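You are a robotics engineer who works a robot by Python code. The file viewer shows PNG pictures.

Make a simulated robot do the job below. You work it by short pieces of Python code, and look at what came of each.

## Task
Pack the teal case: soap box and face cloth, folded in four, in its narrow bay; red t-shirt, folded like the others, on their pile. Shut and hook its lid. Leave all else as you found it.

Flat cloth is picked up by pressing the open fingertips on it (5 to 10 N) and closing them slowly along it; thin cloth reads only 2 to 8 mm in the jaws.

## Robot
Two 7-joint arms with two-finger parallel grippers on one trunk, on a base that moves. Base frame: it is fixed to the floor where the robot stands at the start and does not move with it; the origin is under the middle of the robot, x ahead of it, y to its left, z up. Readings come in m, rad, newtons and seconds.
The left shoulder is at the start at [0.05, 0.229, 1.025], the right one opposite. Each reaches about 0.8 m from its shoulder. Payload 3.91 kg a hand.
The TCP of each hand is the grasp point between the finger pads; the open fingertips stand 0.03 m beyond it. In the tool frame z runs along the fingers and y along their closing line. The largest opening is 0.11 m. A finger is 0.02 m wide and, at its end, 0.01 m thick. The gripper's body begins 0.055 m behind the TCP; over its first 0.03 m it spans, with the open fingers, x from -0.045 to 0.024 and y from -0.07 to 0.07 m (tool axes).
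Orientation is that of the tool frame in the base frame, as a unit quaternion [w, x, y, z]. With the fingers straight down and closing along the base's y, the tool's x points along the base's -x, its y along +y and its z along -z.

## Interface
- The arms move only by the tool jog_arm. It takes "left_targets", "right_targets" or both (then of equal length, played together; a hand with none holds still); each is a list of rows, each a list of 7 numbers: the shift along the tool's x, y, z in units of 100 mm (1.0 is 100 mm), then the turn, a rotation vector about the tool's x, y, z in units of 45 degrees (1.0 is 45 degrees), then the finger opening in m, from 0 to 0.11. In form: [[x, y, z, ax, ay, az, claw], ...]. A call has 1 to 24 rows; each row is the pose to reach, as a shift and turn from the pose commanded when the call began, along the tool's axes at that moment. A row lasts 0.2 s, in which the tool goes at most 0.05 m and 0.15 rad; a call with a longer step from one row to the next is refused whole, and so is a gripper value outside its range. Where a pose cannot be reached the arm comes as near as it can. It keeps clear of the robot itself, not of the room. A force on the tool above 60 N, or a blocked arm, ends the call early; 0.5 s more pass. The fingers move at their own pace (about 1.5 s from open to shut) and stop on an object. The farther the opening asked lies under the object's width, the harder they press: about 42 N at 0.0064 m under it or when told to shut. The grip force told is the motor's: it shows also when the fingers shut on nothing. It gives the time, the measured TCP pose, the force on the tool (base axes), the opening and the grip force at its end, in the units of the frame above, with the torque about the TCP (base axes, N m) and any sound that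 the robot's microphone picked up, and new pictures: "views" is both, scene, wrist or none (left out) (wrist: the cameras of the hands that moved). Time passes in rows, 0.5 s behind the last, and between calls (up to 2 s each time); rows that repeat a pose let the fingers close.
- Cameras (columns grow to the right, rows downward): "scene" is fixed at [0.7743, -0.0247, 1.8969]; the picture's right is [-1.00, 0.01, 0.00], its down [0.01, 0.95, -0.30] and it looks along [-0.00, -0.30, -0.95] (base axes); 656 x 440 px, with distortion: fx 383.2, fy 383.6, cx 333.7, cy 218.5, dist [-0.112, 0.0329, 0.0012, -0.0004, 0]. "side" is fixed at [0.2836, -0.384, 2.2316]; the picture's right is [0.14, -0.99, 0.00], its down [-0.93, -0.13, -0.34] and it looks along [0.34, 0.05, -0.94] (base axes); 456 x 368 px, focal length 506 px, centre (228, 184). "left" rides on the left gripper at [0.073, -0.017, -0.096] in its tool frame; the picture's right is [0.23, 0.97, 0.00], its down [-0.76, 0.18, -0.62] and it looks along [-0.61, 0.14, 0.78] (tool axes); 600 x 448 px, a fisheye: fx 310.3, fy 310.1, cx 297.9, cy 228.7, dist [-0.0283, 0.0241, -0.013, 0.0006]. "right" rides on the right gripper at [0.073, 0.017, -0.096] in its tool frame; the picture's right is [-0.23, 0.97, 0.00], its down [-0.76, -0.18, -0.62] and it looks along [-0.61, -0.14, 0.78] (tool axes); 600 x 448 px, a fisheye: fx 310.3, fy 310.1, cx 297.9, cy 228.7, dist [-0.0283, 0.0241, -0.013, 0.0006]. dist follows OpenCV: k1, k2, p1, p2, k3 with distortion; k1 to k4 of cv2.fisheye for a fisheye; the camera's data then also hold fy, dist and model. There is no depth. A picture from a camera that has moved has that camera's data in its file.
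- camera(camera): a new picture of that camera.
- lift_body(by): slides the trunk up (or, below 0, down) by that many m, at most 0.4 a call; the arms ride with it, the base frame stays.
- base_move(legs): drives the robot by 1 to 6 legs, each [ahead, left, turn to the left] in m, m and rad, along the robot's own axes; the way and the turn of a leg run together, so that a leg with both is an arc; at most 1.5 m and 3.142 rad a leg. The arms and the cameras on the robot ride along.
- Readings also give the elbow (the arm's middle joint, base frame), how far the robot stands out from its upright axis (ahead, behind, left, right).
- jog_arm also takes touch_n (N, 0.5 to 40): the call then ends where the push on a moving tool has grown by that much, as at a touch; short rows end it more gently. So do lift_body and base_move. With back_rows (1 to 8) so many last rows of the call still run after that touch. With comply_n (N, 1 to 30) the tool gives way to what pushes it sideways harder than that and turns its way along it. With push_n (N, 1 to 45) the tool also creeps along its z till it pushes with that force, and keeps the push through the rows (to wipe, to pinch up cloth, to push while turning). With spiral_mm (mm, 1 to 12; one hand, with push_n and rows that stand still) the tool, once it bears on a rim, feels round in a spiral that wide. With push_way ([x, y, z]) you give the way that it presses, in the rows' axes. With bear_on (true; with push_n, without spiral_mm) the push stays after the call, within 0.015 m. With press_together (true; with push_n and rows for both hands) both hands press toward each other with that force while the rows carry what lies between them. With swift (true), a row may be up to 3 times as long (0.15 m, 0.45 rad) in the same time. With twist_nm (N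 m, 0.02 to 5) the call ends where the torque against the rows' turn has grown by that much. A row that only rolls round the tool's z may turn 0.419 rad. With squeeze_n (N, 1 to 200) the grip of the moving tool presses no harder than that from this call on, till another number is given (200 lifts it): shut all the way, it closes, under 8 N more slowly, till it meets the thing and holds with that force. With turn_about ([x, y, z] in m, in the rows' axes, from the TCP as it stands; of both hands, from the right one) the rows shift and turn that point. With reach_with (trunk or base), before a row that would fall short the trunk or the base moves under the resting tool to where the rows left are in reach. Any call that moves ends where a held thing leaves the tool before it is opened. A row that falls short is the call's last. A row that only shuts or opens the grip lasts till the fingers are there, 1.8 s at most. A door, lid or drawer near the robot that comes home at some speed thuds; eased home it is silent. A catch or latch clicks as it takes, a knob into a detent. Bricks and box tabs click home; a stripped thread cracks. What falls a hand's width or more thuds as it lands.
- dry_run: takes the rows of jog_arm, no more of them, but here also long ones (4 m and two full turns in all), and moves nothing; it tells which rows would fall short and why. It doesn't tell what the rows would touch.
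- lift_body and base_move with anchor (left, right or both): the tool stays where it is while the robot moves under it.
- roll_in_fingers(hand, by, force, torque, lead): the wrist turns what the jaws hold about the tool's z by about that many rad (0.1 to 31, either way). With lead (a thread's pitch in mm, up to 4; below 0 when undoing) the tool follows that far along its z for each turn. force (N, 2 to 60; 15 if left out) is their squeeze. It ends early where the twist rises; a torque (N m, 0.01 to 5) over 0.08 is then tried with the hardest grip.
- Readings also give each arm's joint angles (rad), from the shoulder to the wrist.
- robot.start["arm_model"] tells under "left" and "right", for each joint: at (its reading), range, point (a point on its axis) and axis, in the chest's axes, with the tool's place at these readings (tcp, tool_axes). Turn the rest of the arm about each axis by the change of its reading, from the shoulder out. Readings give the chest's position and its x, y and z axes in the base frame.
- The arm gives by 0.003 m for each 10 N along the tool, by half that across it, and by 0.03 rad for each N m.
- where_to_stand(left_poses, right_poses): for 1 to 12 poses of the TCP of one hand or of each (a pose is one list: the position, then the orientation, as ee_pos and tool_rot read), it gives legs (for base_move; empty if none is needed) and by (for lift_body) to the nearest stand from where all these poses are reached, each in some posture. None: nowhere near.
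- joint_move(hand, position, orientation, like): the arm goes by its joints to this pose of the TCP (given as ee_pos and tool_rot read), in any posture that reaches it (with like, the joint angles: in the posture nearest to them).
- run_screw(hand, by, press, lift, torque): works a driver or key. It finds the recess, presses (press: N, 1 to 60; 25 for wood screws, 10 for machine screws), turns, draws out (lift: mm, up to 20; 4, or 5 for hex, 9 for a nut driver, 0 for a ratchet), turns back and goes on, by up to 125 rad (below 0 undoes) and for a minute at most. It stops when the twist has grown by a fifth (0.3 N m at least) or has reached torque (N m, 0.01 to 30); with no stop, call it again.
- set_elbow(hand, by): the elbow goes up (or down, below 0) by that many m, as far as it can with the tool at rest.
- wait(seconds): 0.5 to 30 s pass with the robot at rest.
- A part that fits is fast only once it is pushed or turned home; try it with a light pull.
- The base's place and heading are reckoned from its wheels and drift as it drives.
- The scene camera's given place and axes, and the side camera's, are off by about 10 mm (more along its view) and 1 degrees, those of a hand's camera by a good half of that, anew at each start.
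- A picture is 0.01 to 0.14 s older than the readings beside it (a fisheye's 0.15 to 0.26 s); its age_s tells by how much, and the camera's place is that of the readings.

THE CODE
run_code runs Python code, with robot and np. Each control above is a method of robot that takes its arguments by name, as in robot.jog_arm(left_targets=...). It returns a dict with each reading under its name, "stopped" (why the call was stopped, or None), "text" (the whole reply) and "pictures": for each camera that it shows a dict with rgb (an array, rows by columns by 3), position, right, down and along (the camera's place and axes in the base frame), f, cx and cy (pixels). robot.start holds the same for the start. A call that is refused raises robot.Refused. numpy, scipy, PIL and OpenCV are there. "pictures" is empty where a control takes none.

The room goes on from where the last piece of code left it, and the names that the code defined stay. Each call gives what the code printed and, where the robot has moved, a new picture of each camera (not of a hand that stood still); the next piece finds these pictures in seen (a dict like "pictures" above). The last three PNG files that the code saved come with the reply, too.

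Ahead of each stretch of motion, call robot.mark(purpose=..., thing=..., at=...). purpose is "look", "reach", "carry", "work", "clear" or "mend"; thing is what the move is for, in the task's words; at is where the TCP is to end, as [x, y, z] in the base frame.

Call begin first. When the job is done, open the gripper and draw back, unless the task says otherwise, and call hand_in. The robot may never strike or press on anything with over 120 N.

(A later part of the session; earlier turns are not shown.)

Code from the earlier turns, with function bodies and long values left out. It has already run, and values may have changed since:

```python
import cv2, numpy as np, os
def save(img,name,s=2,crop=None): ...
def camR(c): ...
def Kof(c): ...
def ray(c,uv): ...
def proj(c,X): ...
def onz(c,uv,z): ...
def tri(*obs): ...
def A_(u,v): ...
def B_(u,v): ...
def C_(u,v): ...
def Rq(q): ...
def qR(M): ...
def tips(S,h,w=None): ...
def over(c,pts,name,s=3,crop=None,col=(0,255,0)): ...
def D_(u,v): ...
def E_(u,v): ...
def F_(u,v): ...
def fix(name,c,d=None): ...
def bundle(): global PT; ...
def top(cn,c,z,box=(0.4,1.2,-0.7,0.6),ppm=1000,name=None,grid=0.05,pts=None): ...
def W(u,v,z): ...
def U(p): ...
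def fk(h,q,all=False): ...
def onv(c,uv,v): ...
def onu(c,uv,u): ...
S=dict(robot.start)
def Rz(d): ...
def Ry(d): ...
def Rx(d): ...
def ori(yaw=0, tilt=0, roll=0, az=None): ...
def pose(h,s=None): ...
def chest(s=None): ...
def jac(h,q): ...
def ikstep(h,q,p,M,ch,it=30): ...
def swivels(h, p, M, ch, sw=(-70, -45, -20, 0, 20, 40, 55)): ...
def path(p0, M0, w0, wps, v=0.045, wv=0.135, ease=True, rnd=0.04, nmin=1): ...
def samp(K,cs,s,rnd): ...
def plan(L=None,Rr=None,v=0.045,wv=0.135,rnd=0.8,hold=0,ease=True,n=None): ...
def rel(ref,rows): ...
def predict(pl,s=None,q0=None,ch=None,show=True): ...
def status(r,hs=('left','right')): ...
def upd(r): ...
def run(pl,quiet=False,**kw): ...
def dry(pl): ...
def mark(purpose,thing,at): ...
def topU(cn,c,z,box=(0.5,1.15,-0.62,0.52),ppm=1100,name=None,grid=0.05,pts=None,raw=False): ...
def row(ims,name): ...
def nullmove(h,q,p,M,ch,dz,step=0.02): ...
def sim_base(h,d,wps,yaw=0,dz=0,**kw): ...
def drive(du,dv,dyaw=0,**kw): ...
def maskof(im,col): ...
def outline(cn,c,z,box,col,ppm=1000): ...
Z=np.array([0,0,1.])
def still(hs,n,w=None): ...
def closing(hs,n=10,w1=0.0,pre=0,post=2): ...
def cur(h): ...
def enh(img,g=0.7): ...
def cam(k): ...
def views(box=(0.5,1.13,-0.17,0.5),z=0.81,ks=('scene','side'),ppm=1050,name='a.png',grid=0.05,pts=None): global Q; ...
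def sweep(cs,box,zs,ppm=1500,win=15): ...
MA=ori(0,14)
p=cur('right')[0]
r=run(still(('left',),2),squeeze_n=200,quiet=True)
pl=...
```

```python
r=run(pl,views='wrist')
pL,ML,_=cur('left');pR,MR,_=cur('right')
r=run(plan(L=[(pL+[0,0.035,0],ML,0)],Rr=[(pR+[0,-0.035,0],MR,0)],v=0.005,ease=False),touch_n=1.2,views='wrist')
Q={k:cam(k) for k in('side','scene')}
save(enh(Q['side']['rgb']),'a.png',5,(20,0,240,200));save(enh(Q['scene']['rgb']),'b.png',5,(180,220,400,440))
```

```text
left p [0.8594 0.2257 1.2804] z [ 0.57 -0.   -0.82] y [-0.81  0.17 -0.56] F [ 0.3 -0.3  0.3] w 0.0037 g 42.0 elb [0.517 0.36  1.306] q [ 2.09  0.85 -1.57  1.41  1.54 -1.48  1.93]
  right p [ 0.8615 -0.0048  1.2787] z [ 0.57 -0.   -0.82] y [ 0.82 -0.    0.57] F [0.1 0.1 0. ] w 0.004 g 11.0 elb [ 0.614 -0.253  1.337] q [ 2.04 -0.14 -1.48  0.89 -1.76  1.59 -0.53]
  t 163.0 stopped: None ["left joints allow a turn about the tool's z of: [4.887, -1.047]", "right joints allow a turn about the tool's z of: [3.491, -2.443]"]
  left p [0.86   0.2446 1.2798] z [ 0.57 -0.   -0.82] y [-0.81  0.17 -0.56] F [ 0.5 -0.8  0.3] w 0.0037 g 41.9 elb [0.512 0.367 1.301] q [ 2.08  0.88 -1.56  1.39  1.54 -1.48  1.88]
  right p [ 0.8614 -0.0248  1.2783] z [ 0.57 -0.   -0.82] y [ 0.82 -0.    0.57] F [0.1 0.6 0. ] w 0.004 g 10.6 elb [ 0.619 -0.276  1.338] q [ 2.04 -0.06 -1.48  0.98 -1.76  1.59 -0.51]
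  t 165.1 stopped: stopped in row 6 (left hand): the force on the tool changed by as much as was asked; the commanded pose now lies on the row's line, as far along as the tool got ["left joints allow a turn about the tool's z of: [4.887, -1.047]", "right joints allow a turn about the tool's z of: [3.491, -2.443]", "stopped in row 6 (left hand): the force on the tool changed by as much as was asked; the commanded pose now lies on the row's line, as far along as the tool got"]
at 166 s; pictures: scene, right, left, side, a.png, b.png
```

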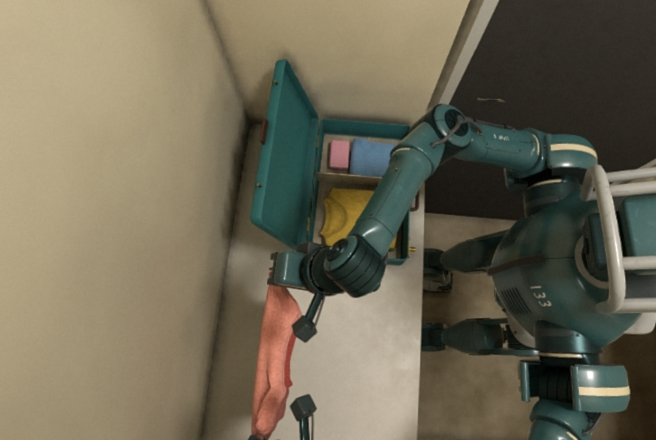

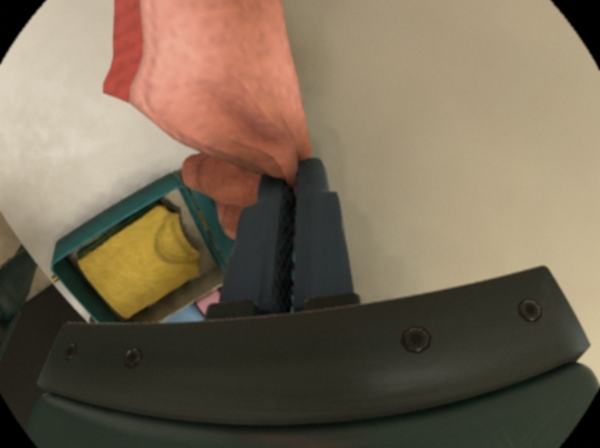

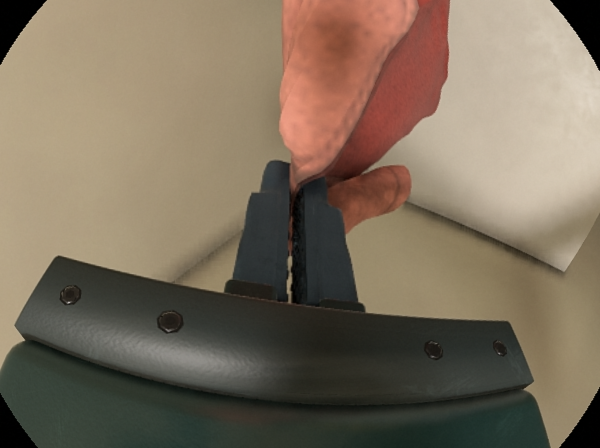

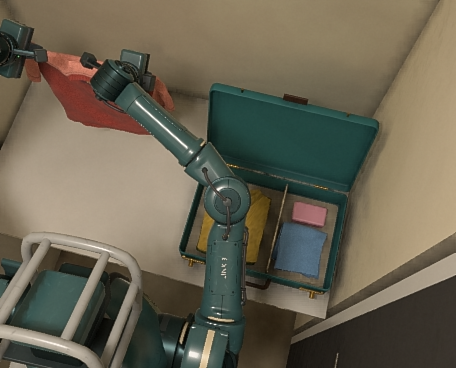

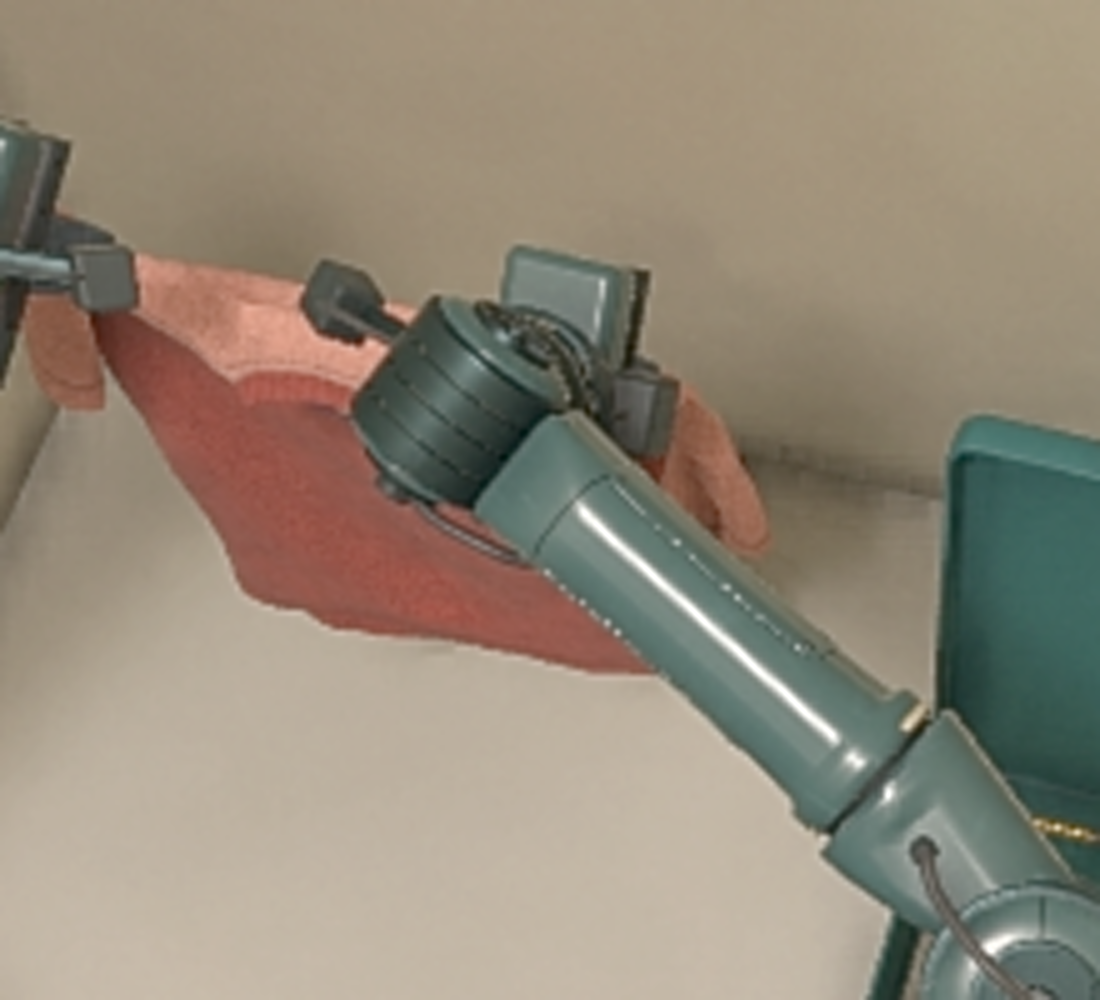

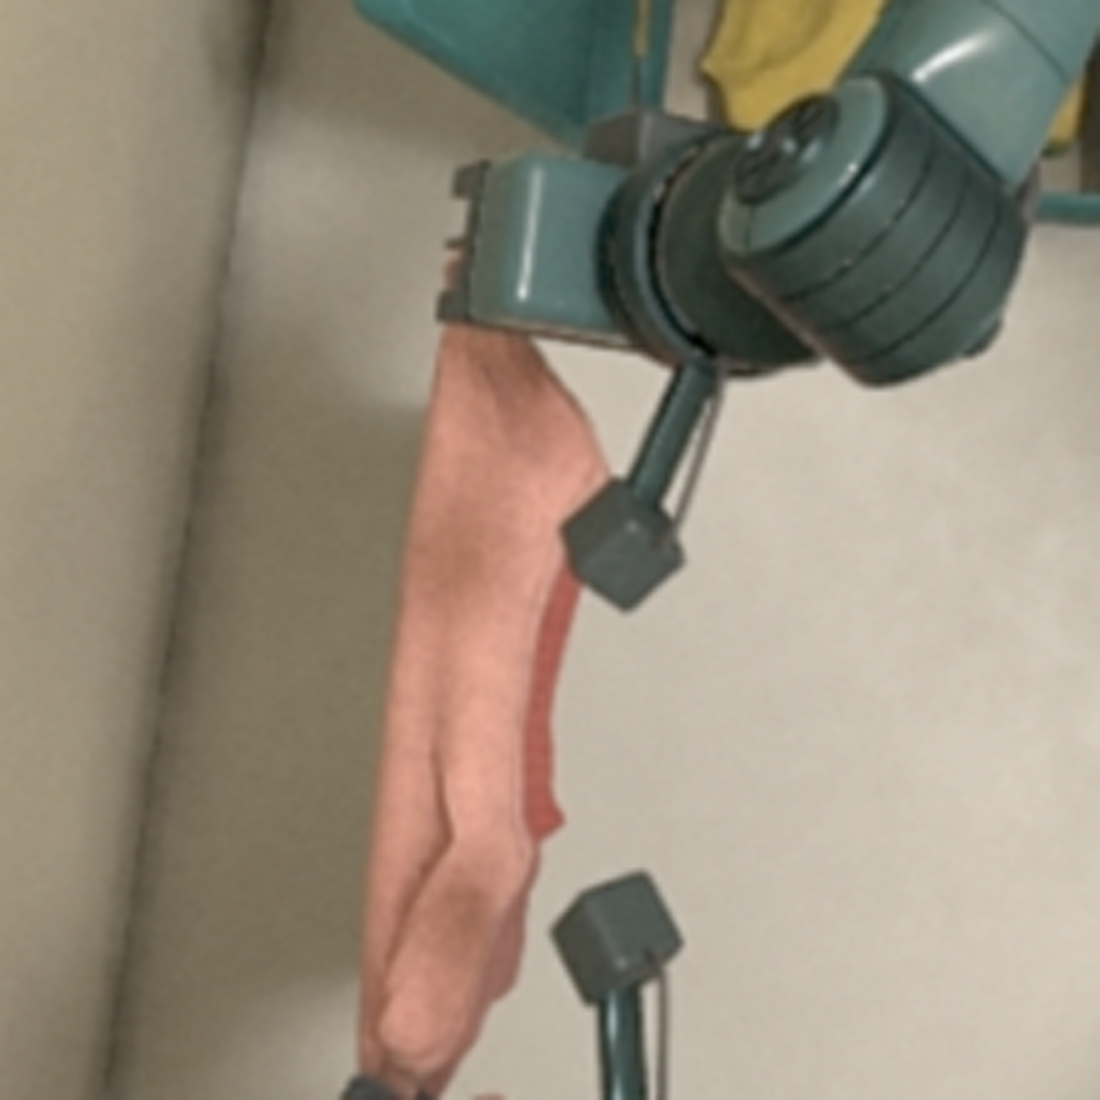

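```python
print(onu(fix('side',Q['side']),[(68,118),(86,126),(148,134),(34,81),(172,110)],0.865))
pL,ML,_=cur('left');pR,MR,_=cur('right')
vL,vR=pL[1]-0.002,pR[1]+0.002
def both(u,z,t,yl=80): return ([u,vL,z],ori(yl,t,az=0),0),([u,vR,z],ori(-90,t,az=0),0)
ws=[both(0.985,1.23,50),both(0.97,1.17,48),both(0.60,0.905,5)]
pl=plan(L=[w[0] for w in ws],Rr=[w[1] for w in ws],v=0.03);predict(pl);dry(pl)
```

```text
[[ 0.865   0.2494  0.9575]
 [ 0.865   0.2027  0.9312]
 [ 0.865   0.0091  0.9792]
 [ 0.865   0.284   1.1373]
 [ 0.865  -0.0779  1.155 ]]
left pred n=23 err 0.0000 elbow v[0.337 0.442] zmin 1.19 end [0.379 0.442 1.188] q [ 1.54  1.45 -1.95  2.28  1.23 -1.21  2.26] margin [0.91 1.12 0.62 0.23 1.35 0.57 0.74]
right pred n=23 err 0.0000 elbow v[-0.321 -0.239] zmin 1.15 end [ 0.653 -0.311  1.147] q [ 1.42  0.05 -1.78  1.86 -1.86  1.44  0.31] margin [0.94 0.22 0.79 0.62 0.84 0.45 2.38]
left dry: every row is in reach
right dry: every row is in reach
at 166 s; pictures: scene, side
```

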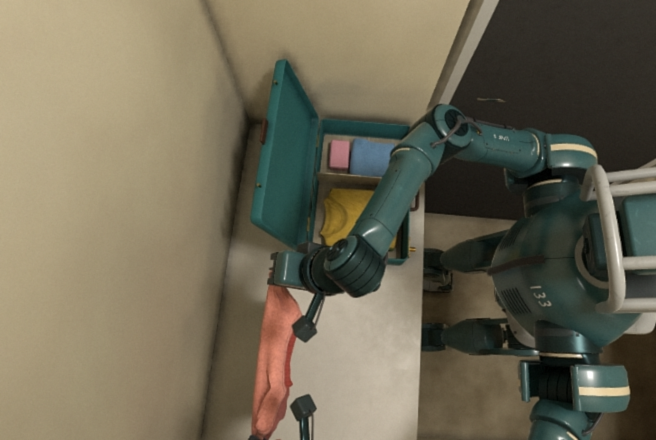

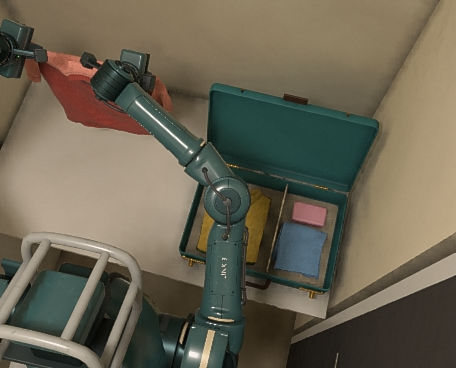

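```python
ws=[both(0.975,1.17,48),both(0.955,1.125,45),both(0.615,0.905,3)]
pl=plan(L=[w[0] for w in ws],Rr=[w[1] for w in ws],v=0.03);predict(pl)
for dz in(0.04,0.07,0.1):
    q,d=nullmove('left',S['left_joint angles'],pL,ML,chest(),dz);print(d,q.round(2));predict({'left':pl['left']},q0={'left':q})
for dv in(-0.02,-0.04):
    ch=chest();print(dv);predict(pl,ch=(ch[0]+[0,dv,0],ch[1]))
```

```text
left pred n=22 err 0.0000 elbow v[0.351 0.439] zmin 1.19 end [0.397 0.439 1.188] q [ 1.55  1.39 -1.93  2.21  1.29 -1.24  2.23] margin [0.91 1.17 0.64 0.3  1.34 0.57 0.77]
right pred n=22 err 0.0000 elbow v[-0.321 -0.259] zmin 1.14 end [ 0.652 -0.315  1.144] q [ 1.41  0.07 -1.76  1.81 -1.82  1.43  0.23] margin [0.95 0.29 0.81 0.71 0.82 0.45 2.49]
0.041284865104604496 [ 2.33  0.85 -1.96  1.39  1.74 -1.32  1.87]
left pred n=22 err 0.0000 elbow v[0.342 0.435] zmin 1.22 end [0.409 0.435 1.217] q [ 1.97  1.33 -2.4   2.21  1.33 -1.13  2.26] margin [0.66 1.16 0.17 0.3  1.14 0.74 0.74]
0.0714259385460767 [ 2.49  0.78 -2.23  1.39  1.9  -1.19  1.83]
left pred n=22 err 0.0002 elbow v[0.328 0.433] zmin 1.23 end [0.416 0.433 1.231] q [ 2.09  1.29 -2.55  2.21  1.35 -1.08  2.28] margin [0.51 1.09 0.02 0.3  0.98 0.86 0.72]
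0.10137853533486707 [ 2.62  0.69 -2.48  1.39  2.09 -1.07  1.77]
left pred n=22 err 0.0002 elbow v[0.305 0.433] zmin 1.23 end [0.416 0.433 1.231] q [ 2.09  1.29 -2.55  2.21  1.35 -1.08  2.28] margin [0.38 1.   0.02 0.3  0.79 0.93 0.72]
-0.02
left pred n=22 err 0.0000 elbow v[0.336 0.422] zmin 1.19 end [0.383 0.422 1.188] q [ 1.55  1.44 -1.92  2.18  1.31 -1.23  2.15] margin [0.91 1.13 0.64 0.33 1.34 0.57 0.85]
right pred n=22 err 0.0000 elbow v[-0.321 -0.254] zmin 1.14 end [ 0.651 -0.316  1.144] q [ 1.41  0.01 -1.75  1.74 -1.81  1.43  0.23] margin [0.94 0.2  0.81 0.68 0.84 0.46 2.46]
-0.04
left pred n=22 err 0.0000 elbow v[0.321 0.403] zmin 1.19 end [0.369 0.403 1.189] q [ 1.55  1.48 -1.91  2.15  1.33 -1.23  2.07] margin [0.92 1.08 0.65 0.37 1.33 0.57 0.93]
right pred n=22 err 0.0001 elbow v[-0.321 -0.245] zmin 1.14 end [ 0.649 -0.316  1.144] q [ 1.41 -0.06 -1.75  1.67 -1.8   1.43  0.22] margin [0.94 0.11 0.81 0.54 0.85 0.46 2.42]
at 166 s; pictures: none, as the robot has not moved
```

```python
mark('work','red t-shirt',[0.615,vL,0.905])
r=drive(0.0,-0.04)
pl=plan(L=[w[0] for w in ws],Rr=[w[1] for w in ws],v=0.03);predict(pl);dry(pl)
r=run(pl,views='wrist')
views()
```

```text
base [ 0.289 -0.135  1.197] head 1.7 None
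left pred n=22 err 0.0000 elbow v[0.321 0.404] zmin 1.19 end [0.369 0.404 1.189] q [ 1.54  1.48 -1.91  2.15  1.33 -1.22  2.08] margin [0.91 1.08 0.65 0.37 1.34 0.57 0.93]
right pred n=22 err 0.0002 elbow v[-0.321 -0.247] zmin 1.14 end [ 0.648 -0.317  1.141] q [ 1.4  -0.06 -1.74  1.67 -1.81  1.44  0.22] margin [0.95 0.11 0.82 0.55 0.84 0.45 2.44]
left dry: every row is in reach
right dry: every row is in reach
  left p [0.6142 0.2424 0.9051] z [ 0.05  0.   -1.  ] y [-0.98  0.17 -0.05] F [ 0.4 -1.1  0.2] w 0.0035 g 42.2 elb [0.368 0.404 1.187] q [ 1.44  1.49 -1.8   2.15  1.32 -1.23  2.08]
  right p [ 0.6147 -0.0228  0.9051] z [ 0.05 -0.   -1.  ] y [1.   0.   0.05] F [0.2 0.8 0.1] w 0.0037 g 10.7 elb [ 0.649 -0.315  1.145] q [ 1.41 -0.06 -1.76  1.67 -1.8   1.43  0.22]
  t 173.3 stopped: None ["left joints allow a turn about the tool's z of: [5.061, -0.873]", "right joints allow a turn about the tool's z of: [3.142, -3.142]"]
at 174 s; pictures: scene, right, left, side, a.png
```

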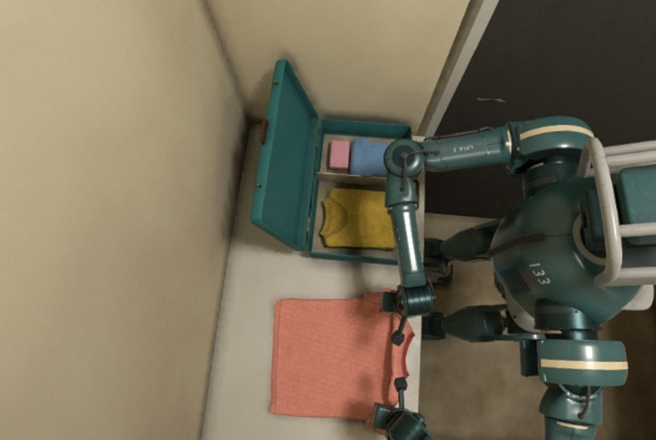

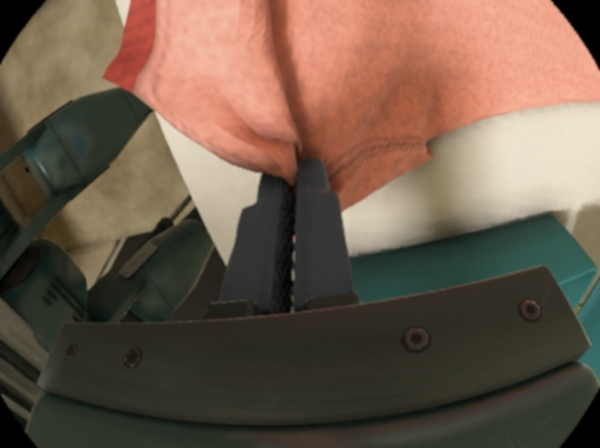

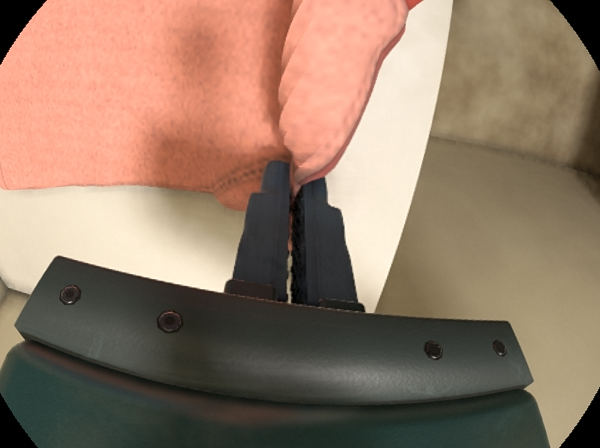

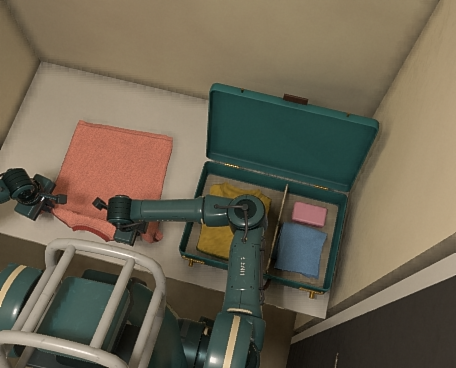

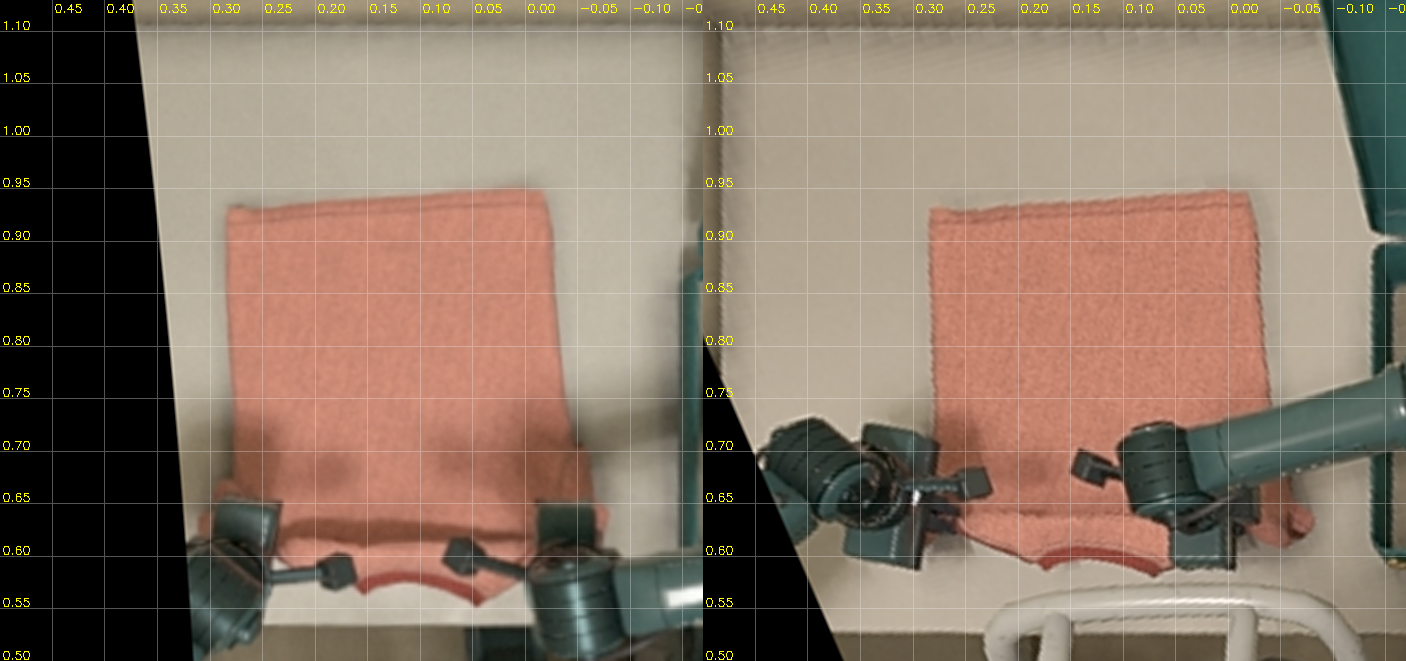

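```python
save(enh(Q['side']['rgb']),'a.png',7,(0,150,190,260))
save(enh(Q['scene']['rgb']),'b.png',7,(330,270,440,440))
row([cv2.resize(enh(cam(k)['rgb'][60:300,150:480]),None,fx=2.2,fy=2.2,interpolation=cv2.INTER_CUBIC) for k in('left','right')],'c.png')
```

```text
at 174 s; pictures: a.png, b.png, c.png
```

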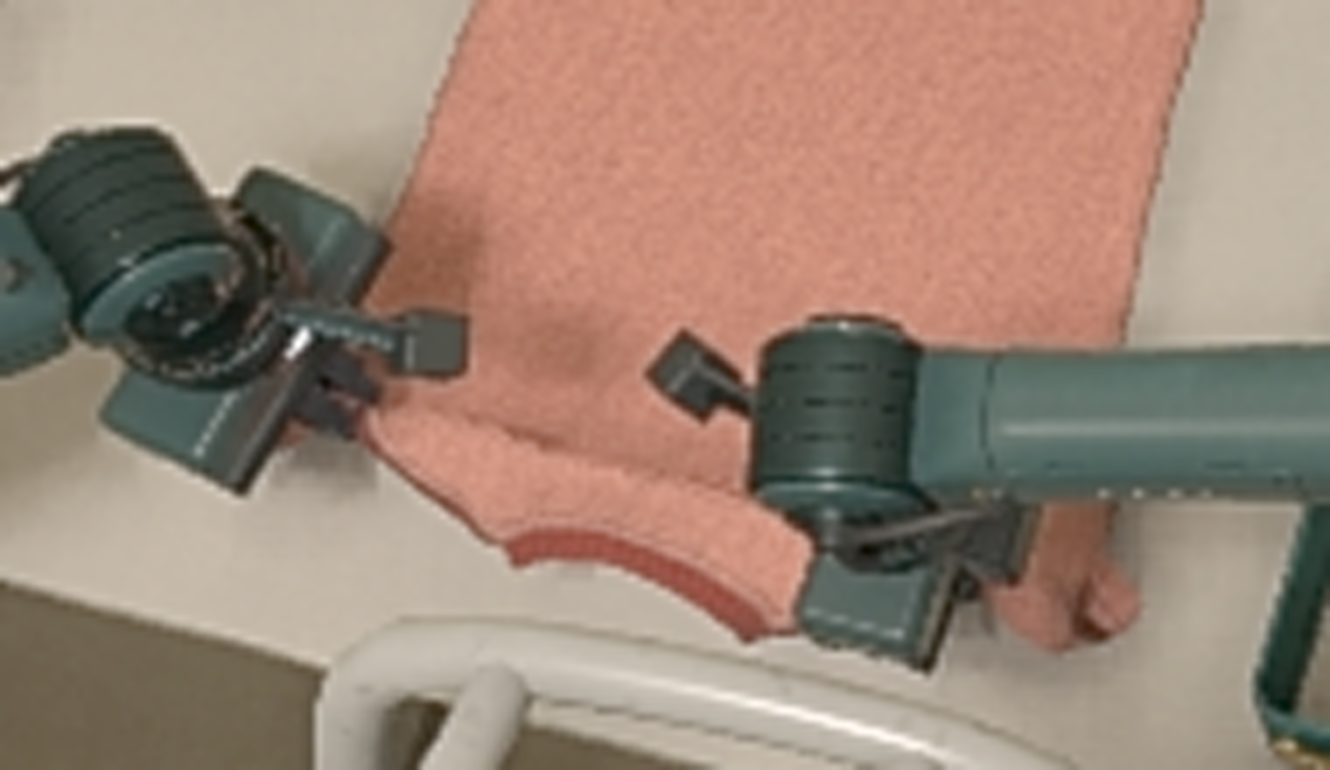

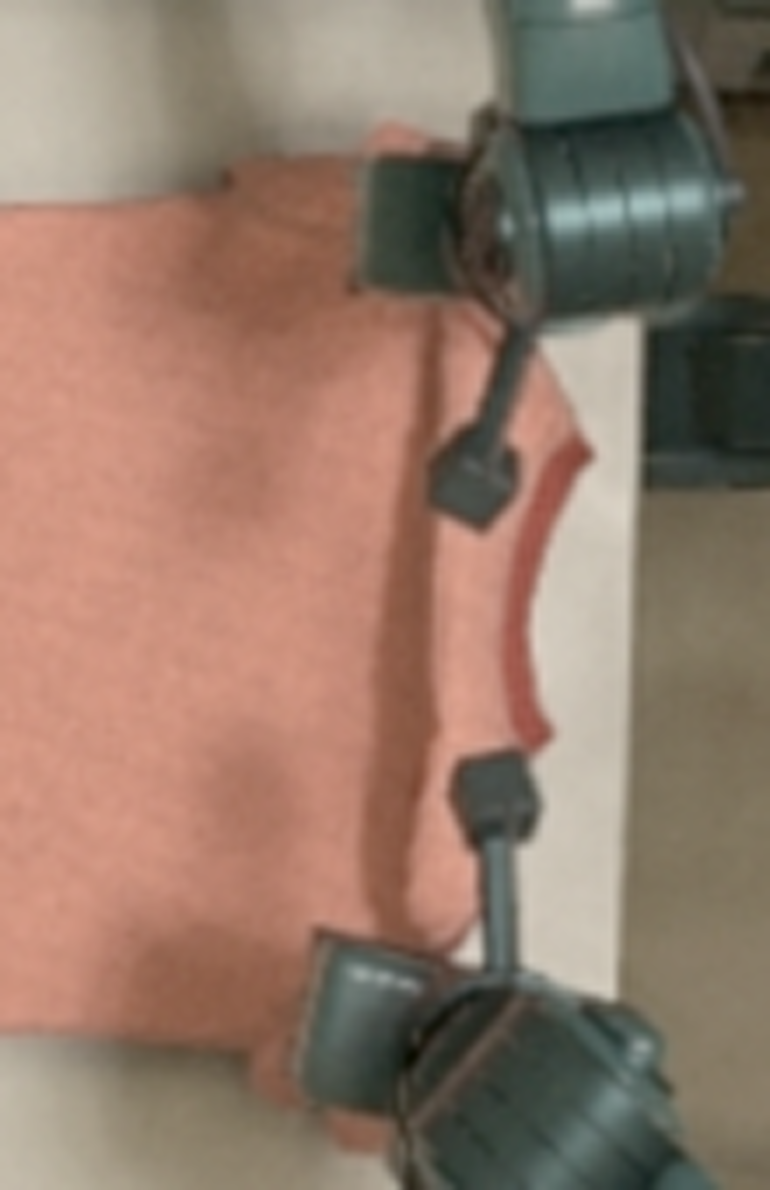

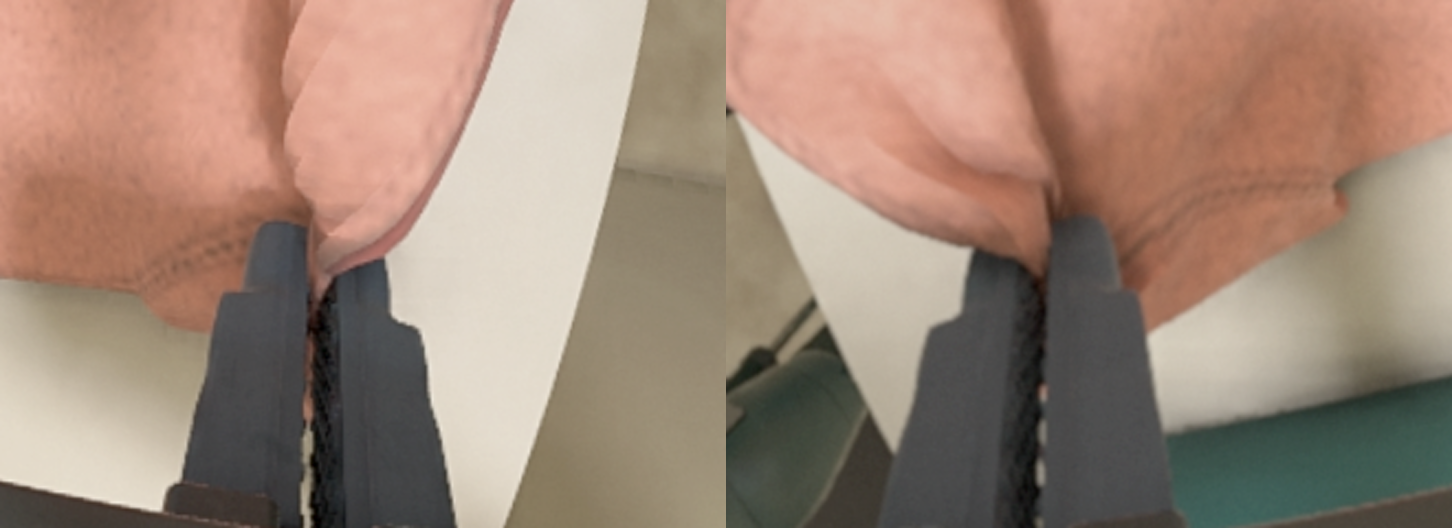

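```python
mark('work','red t-shirt',[0.612,0.195,0.852])
pl=plan(L=[([0.632,vL,0.955],ori(70,0),0),([0.625,vL-0.012,0.925],ori(55,0),0),([0.612,0.197,0.872],ori(38,0),0),([0.612,0.195,0.852],ori(38,0),0)],
        Rr=[([0.632,vR,0.955],ori(-72,0),0),([0.625,vR+0.012,0.925],ori(-55,0),0),([0.612,0.022,0.870],ori(-38,0),0),([0.612,0.024,0.850],ori(-38,0),0)],v=0.018,wv=0.1,rnd=0.5);predict(pl);dry(pl)
r=run(pl,views='wrist')
views()
```

```text
left pred n=12 err 0.0002 elbow v[0.391 0.404] zmin 1.17 end [0.422 0.391 1.168] q [ 1.34  1.3  -1.88  2.11  1.22 -1.16  1.54] margin [1.44 1.08 0.69 0.37 1.4  0.6  0.96]
right pred n=12 err 0.0002 elbow v[-0.321 -0.265] zmin 1.12 end [ 0.631 -0.265  1.119] q [ 1.32 -0.23 -1.85  1.39 -1.78  1.32 -0.78] margin [1.48 0.17 0.72 0.85 1.08 0.53 2.23]
left dry: every row is in reach
right dry: every row is in reach
  left p [0.6121 0.1944 0.8518] z [-0.   -0.01 -1.  ] y [-0.62  0.79 -0.  ] F [0.2 0.1 0.5] w 0.0035 g 42.4 elb [0.425 0.391 1.172] q [ 1.4   1.29 -1.95  2.11  1.24 -1.14  1.54]
  right p [0.6119 0.0237 0.8498] z [ 0. -0. -1.] y [ 0.62  0.79 -0.  ] F [ 0.1 -0.3  0.7] w 0.0037 g 10.8 elb [ 0.631 -0.265  1.118] q [ 1.32 -0.23 -1.84  1.39 -1.78  1.33 -0.78]
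  t 176.4 stopped: None ["left joints allow a turn about the tool's z of: [4.538, -1.396]", "right joints allow a turn about the tool's z of: [4.189, -2.094]"]
at 176 s; pictures: scene, right, left, side, a.png
```

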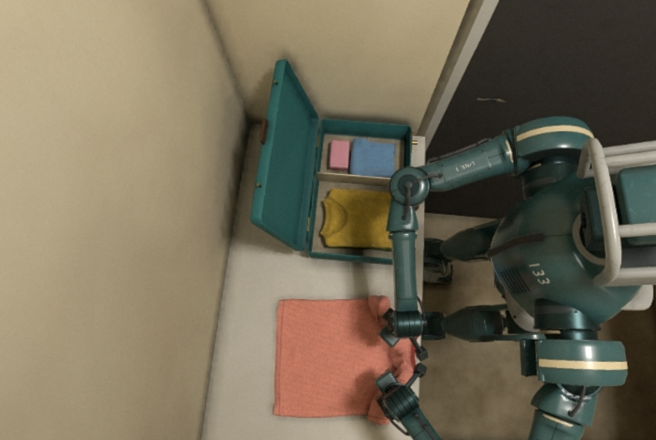

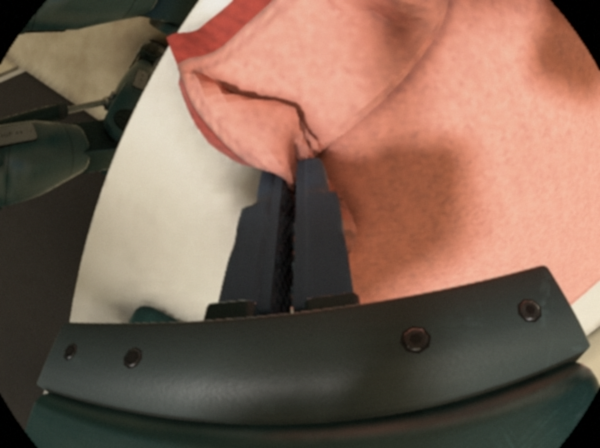

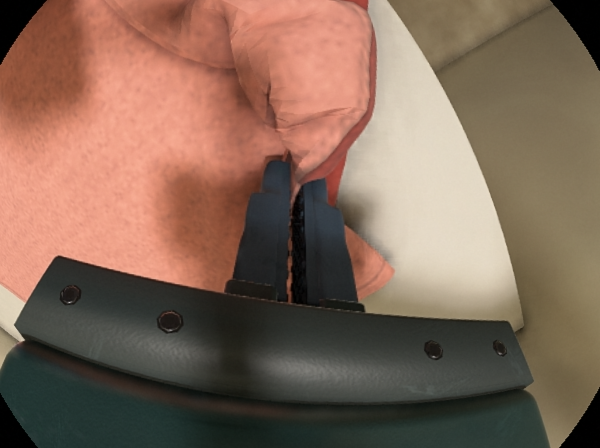

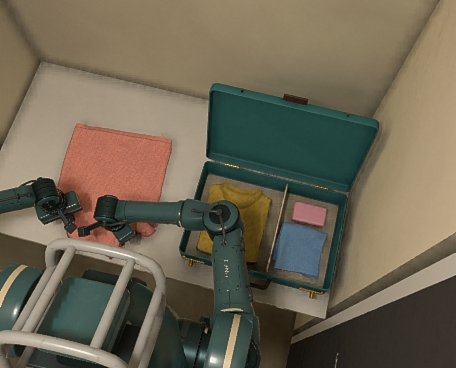

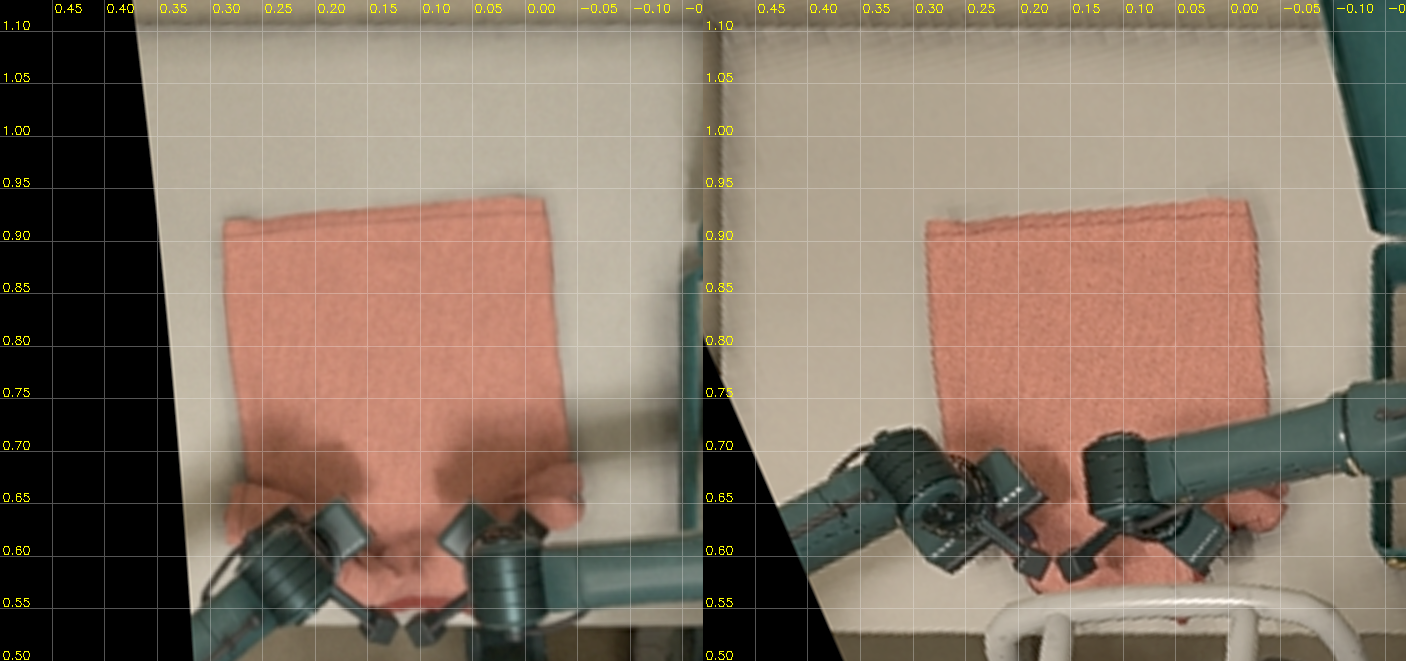

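```python
pL,ML,_=cur('left');pR,MR,_=cur('right')
mark('clear','red t-shirt',[0.66,0.25,0.96])
r=run(plan(L=[(pL+[0,0.006,0.003],ML,0.035)],Rr=[(pR+[0,-0.006,0.003],MR,0.035)],n=3,ease=False),quiet=True)
pl=plan(L=[(pL+[0,0.01,0.06],ML,0.04),([0.675,0.25,0.97],ori(15,0),0.04)],Rr=[(pR+[0,-0.01,0.06],MR,0.04),([0.675,-0.03,0.97],ori(-15,0),0.04)],v=0.035);predict(pl)
r=run(pl,views='wrist')
views(box=(0.52,0.82,-0.14,0.36),z=0.808,ks=('left','right'),ppm=1400,grid=0.02)
row([cv2.resize(enh(Q[k]['rgb'][0:240,130:470]),None,fx=2.2,fy=2.2,interpolation=cv2.INTER_CUBIC) for k in('left','right')],'b.png')
```

```text
left pred n=6 err 0.0000 elbow v[0.395 0.398] zmin 1.18 end [0.415 0.395 1.199] q [ 1.65  1.34 -1.78  1.94  1.54 -1.44  0.84] margin [1.31 1.18 0.64 0.34 1.32 0.57 1.5 ]
right pred n=6 err 0.0000 elbow v[-0.329 -0.275] zmin 1.13 end [ 0.655 -0.329  1.187] q [ 1.55 -0.02 -1.66  1.52 -1.59  1.48 -1.31] margin [1.42 0.21 0.75 0.98 1.11 0.53 1.69]
  left p [0.6745 0.2499 0.9706] z [ 0.  0. -1.] y [-0.26  0.97 -0.  ] F [ 0.  -0.4  0.2] w 0.0405 g 0.0 elb [0.415 0.395 1.201] q [ 1.67  1.34 -1.8   1.95  1.54 -1.44  0.84]
  right p [ 0.6746 -0.0305  0.9699] z [-0.  0. -1.] y [0.26 0.97 0.  ] F [0.1 0.  0.2] w 0.0389 g 0.0 elb [ 0.655 -0.329  1.187] q [ 1.54 -0.01 -1.66  1.53 -1.59  1.48 -1.31]
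  t 179.2 stopped: None ["left joints allow a turn about the tool's z of: [3.84, -2.094]", "right joints allow a turn about the tool's z of: [4.363, -1.571]"]
at 179 s; pictures: scene, right, left, side, a.png, b.png
```

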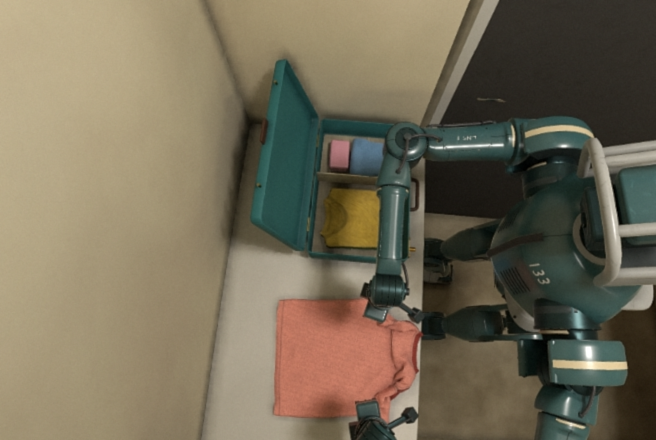

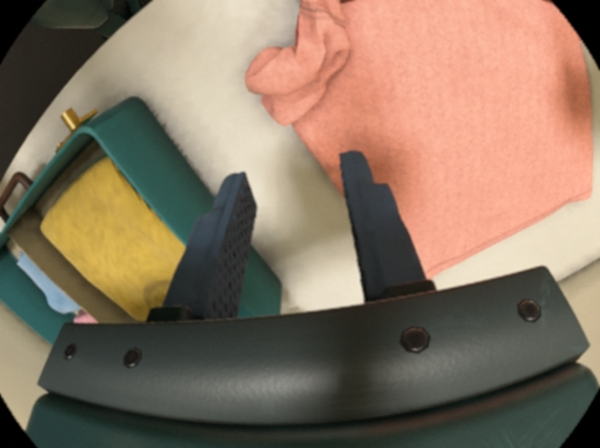

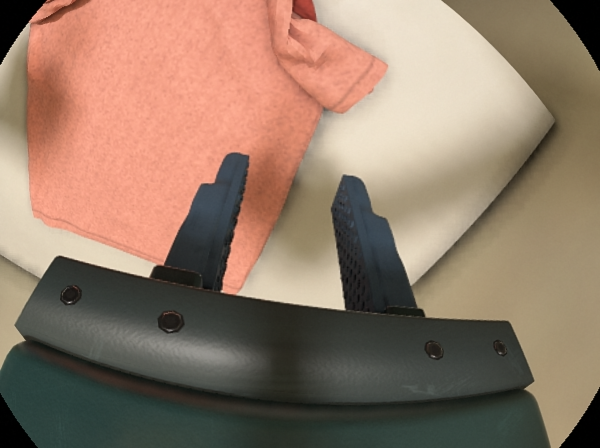

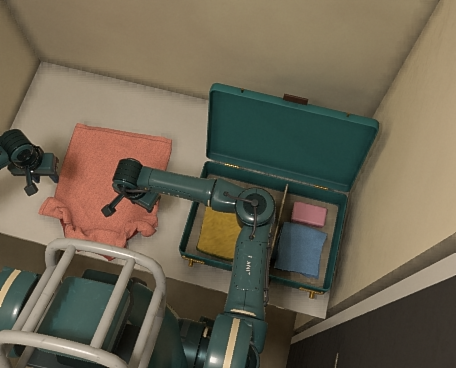

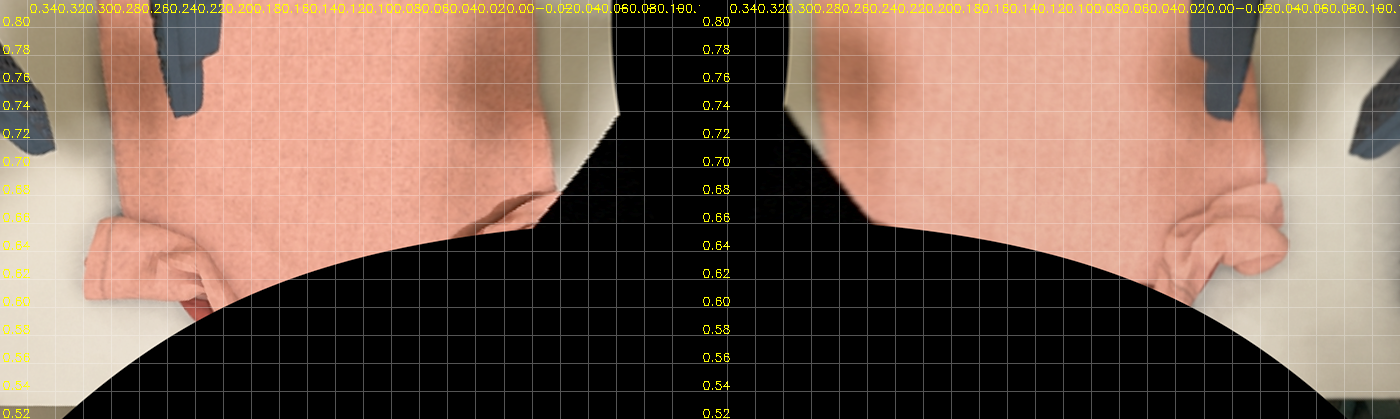

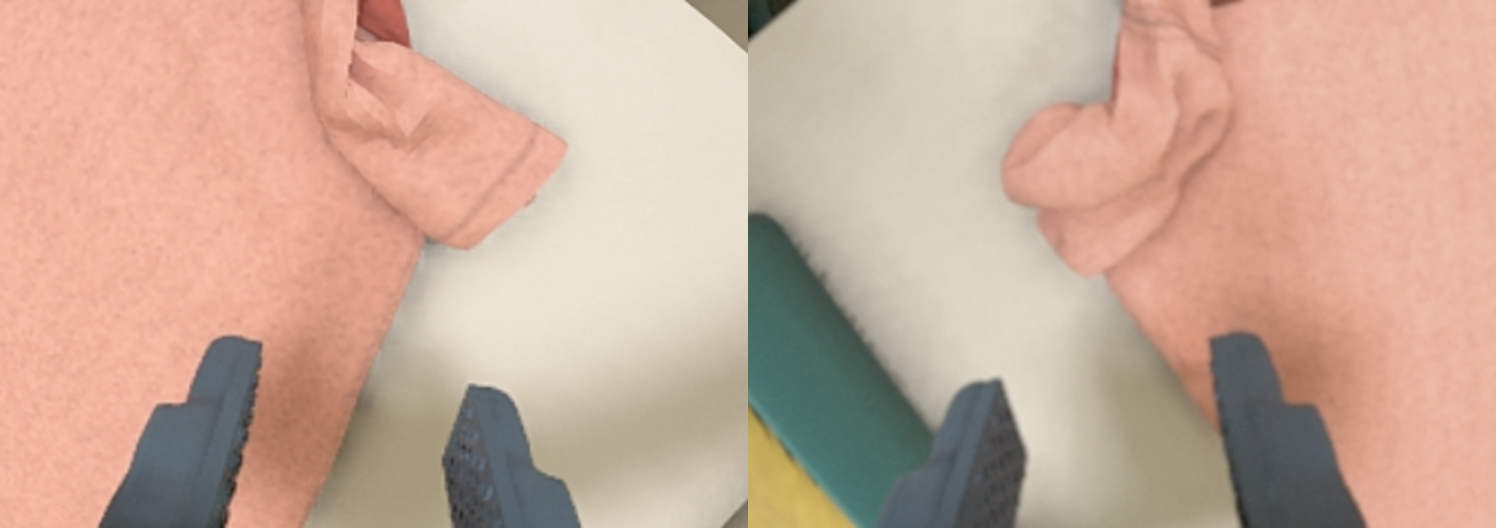

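```python
cL=np.array([0.622,0.286,0.842]);cR=np.array([0.638,-0.043,0.841])
mark('reach','red t-shirt',cL-0.01*Z)
pl=plan(L=[(cL+0.04*Z,ori(0,0),0.04),(cL,ori(0,0),0.04)],Rr=[(cR+0.04*Z,ori(0,0),0.04),(cR,ori(0,0),0.04)],v=0.03);predict(pl)
r=run(pl,quiet=True)
r=run(still(('left','right'),6),push_n=5,views='wrist')
row([cv2.resize(enh(r['pictures'][k]['rgb'][40:300,130:470]),None,fx=2,fy=2,interpolation=cv2.INTER_CUBIC) for k in('left','right')],'a.png')
```

```text
left pred n=6 err 0.0000 elbow v[0.397 0.403] zmin 1.18 end [0.387 0.401 1.181] q [ 1.44  1.42 -1.99  1.92  1.35 -1.07  0.53] margin [1.32 1.1  0.58 0.53 1.34 0.6  2.21]
right pred n=6 err 0.0000 elbow v[-0.334 -0.330] zmin 1.12 end [ 0.645 -0.33   1.121] q [ 1.34 -0.02 -1.87  1.55 -1.8   1.28 -1.48] margin [1.44 0.39 0.7  0.91 1.06 0.55 1.52]
  left p [0.6225 0.2853 0.8381] z [-0. -0. -1.] y [-0.  1. -0.] F [-0.4  0.6  5.4] w 0.0405 g 0.0 elb [0.389 0.4   1.177] q [ 1.38  1.41 -1.93  1.9   1.34 -1.06  0.53]
  right p [ 0.6374 -0.0435  0.836 ] z [-0. -0. -1.] y [-0.  1. -0.] F [ 0.6 -0.1  2. ] w 0.0389 g 0.1 elb [ 0.645 -0.329  1.118] q [ 1.33 -0.02 -1.87  1.54 -1.81  1.28 -1.48]
  t 182.6 stopped: None ["left joints allow a turn about the tool's z of: [3.491, -2.443]", "right joints allow a turn about the tool's z of: [5.061, -1.396]"]
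at 183 s; pictures: scene, right, left, side, a.png
```

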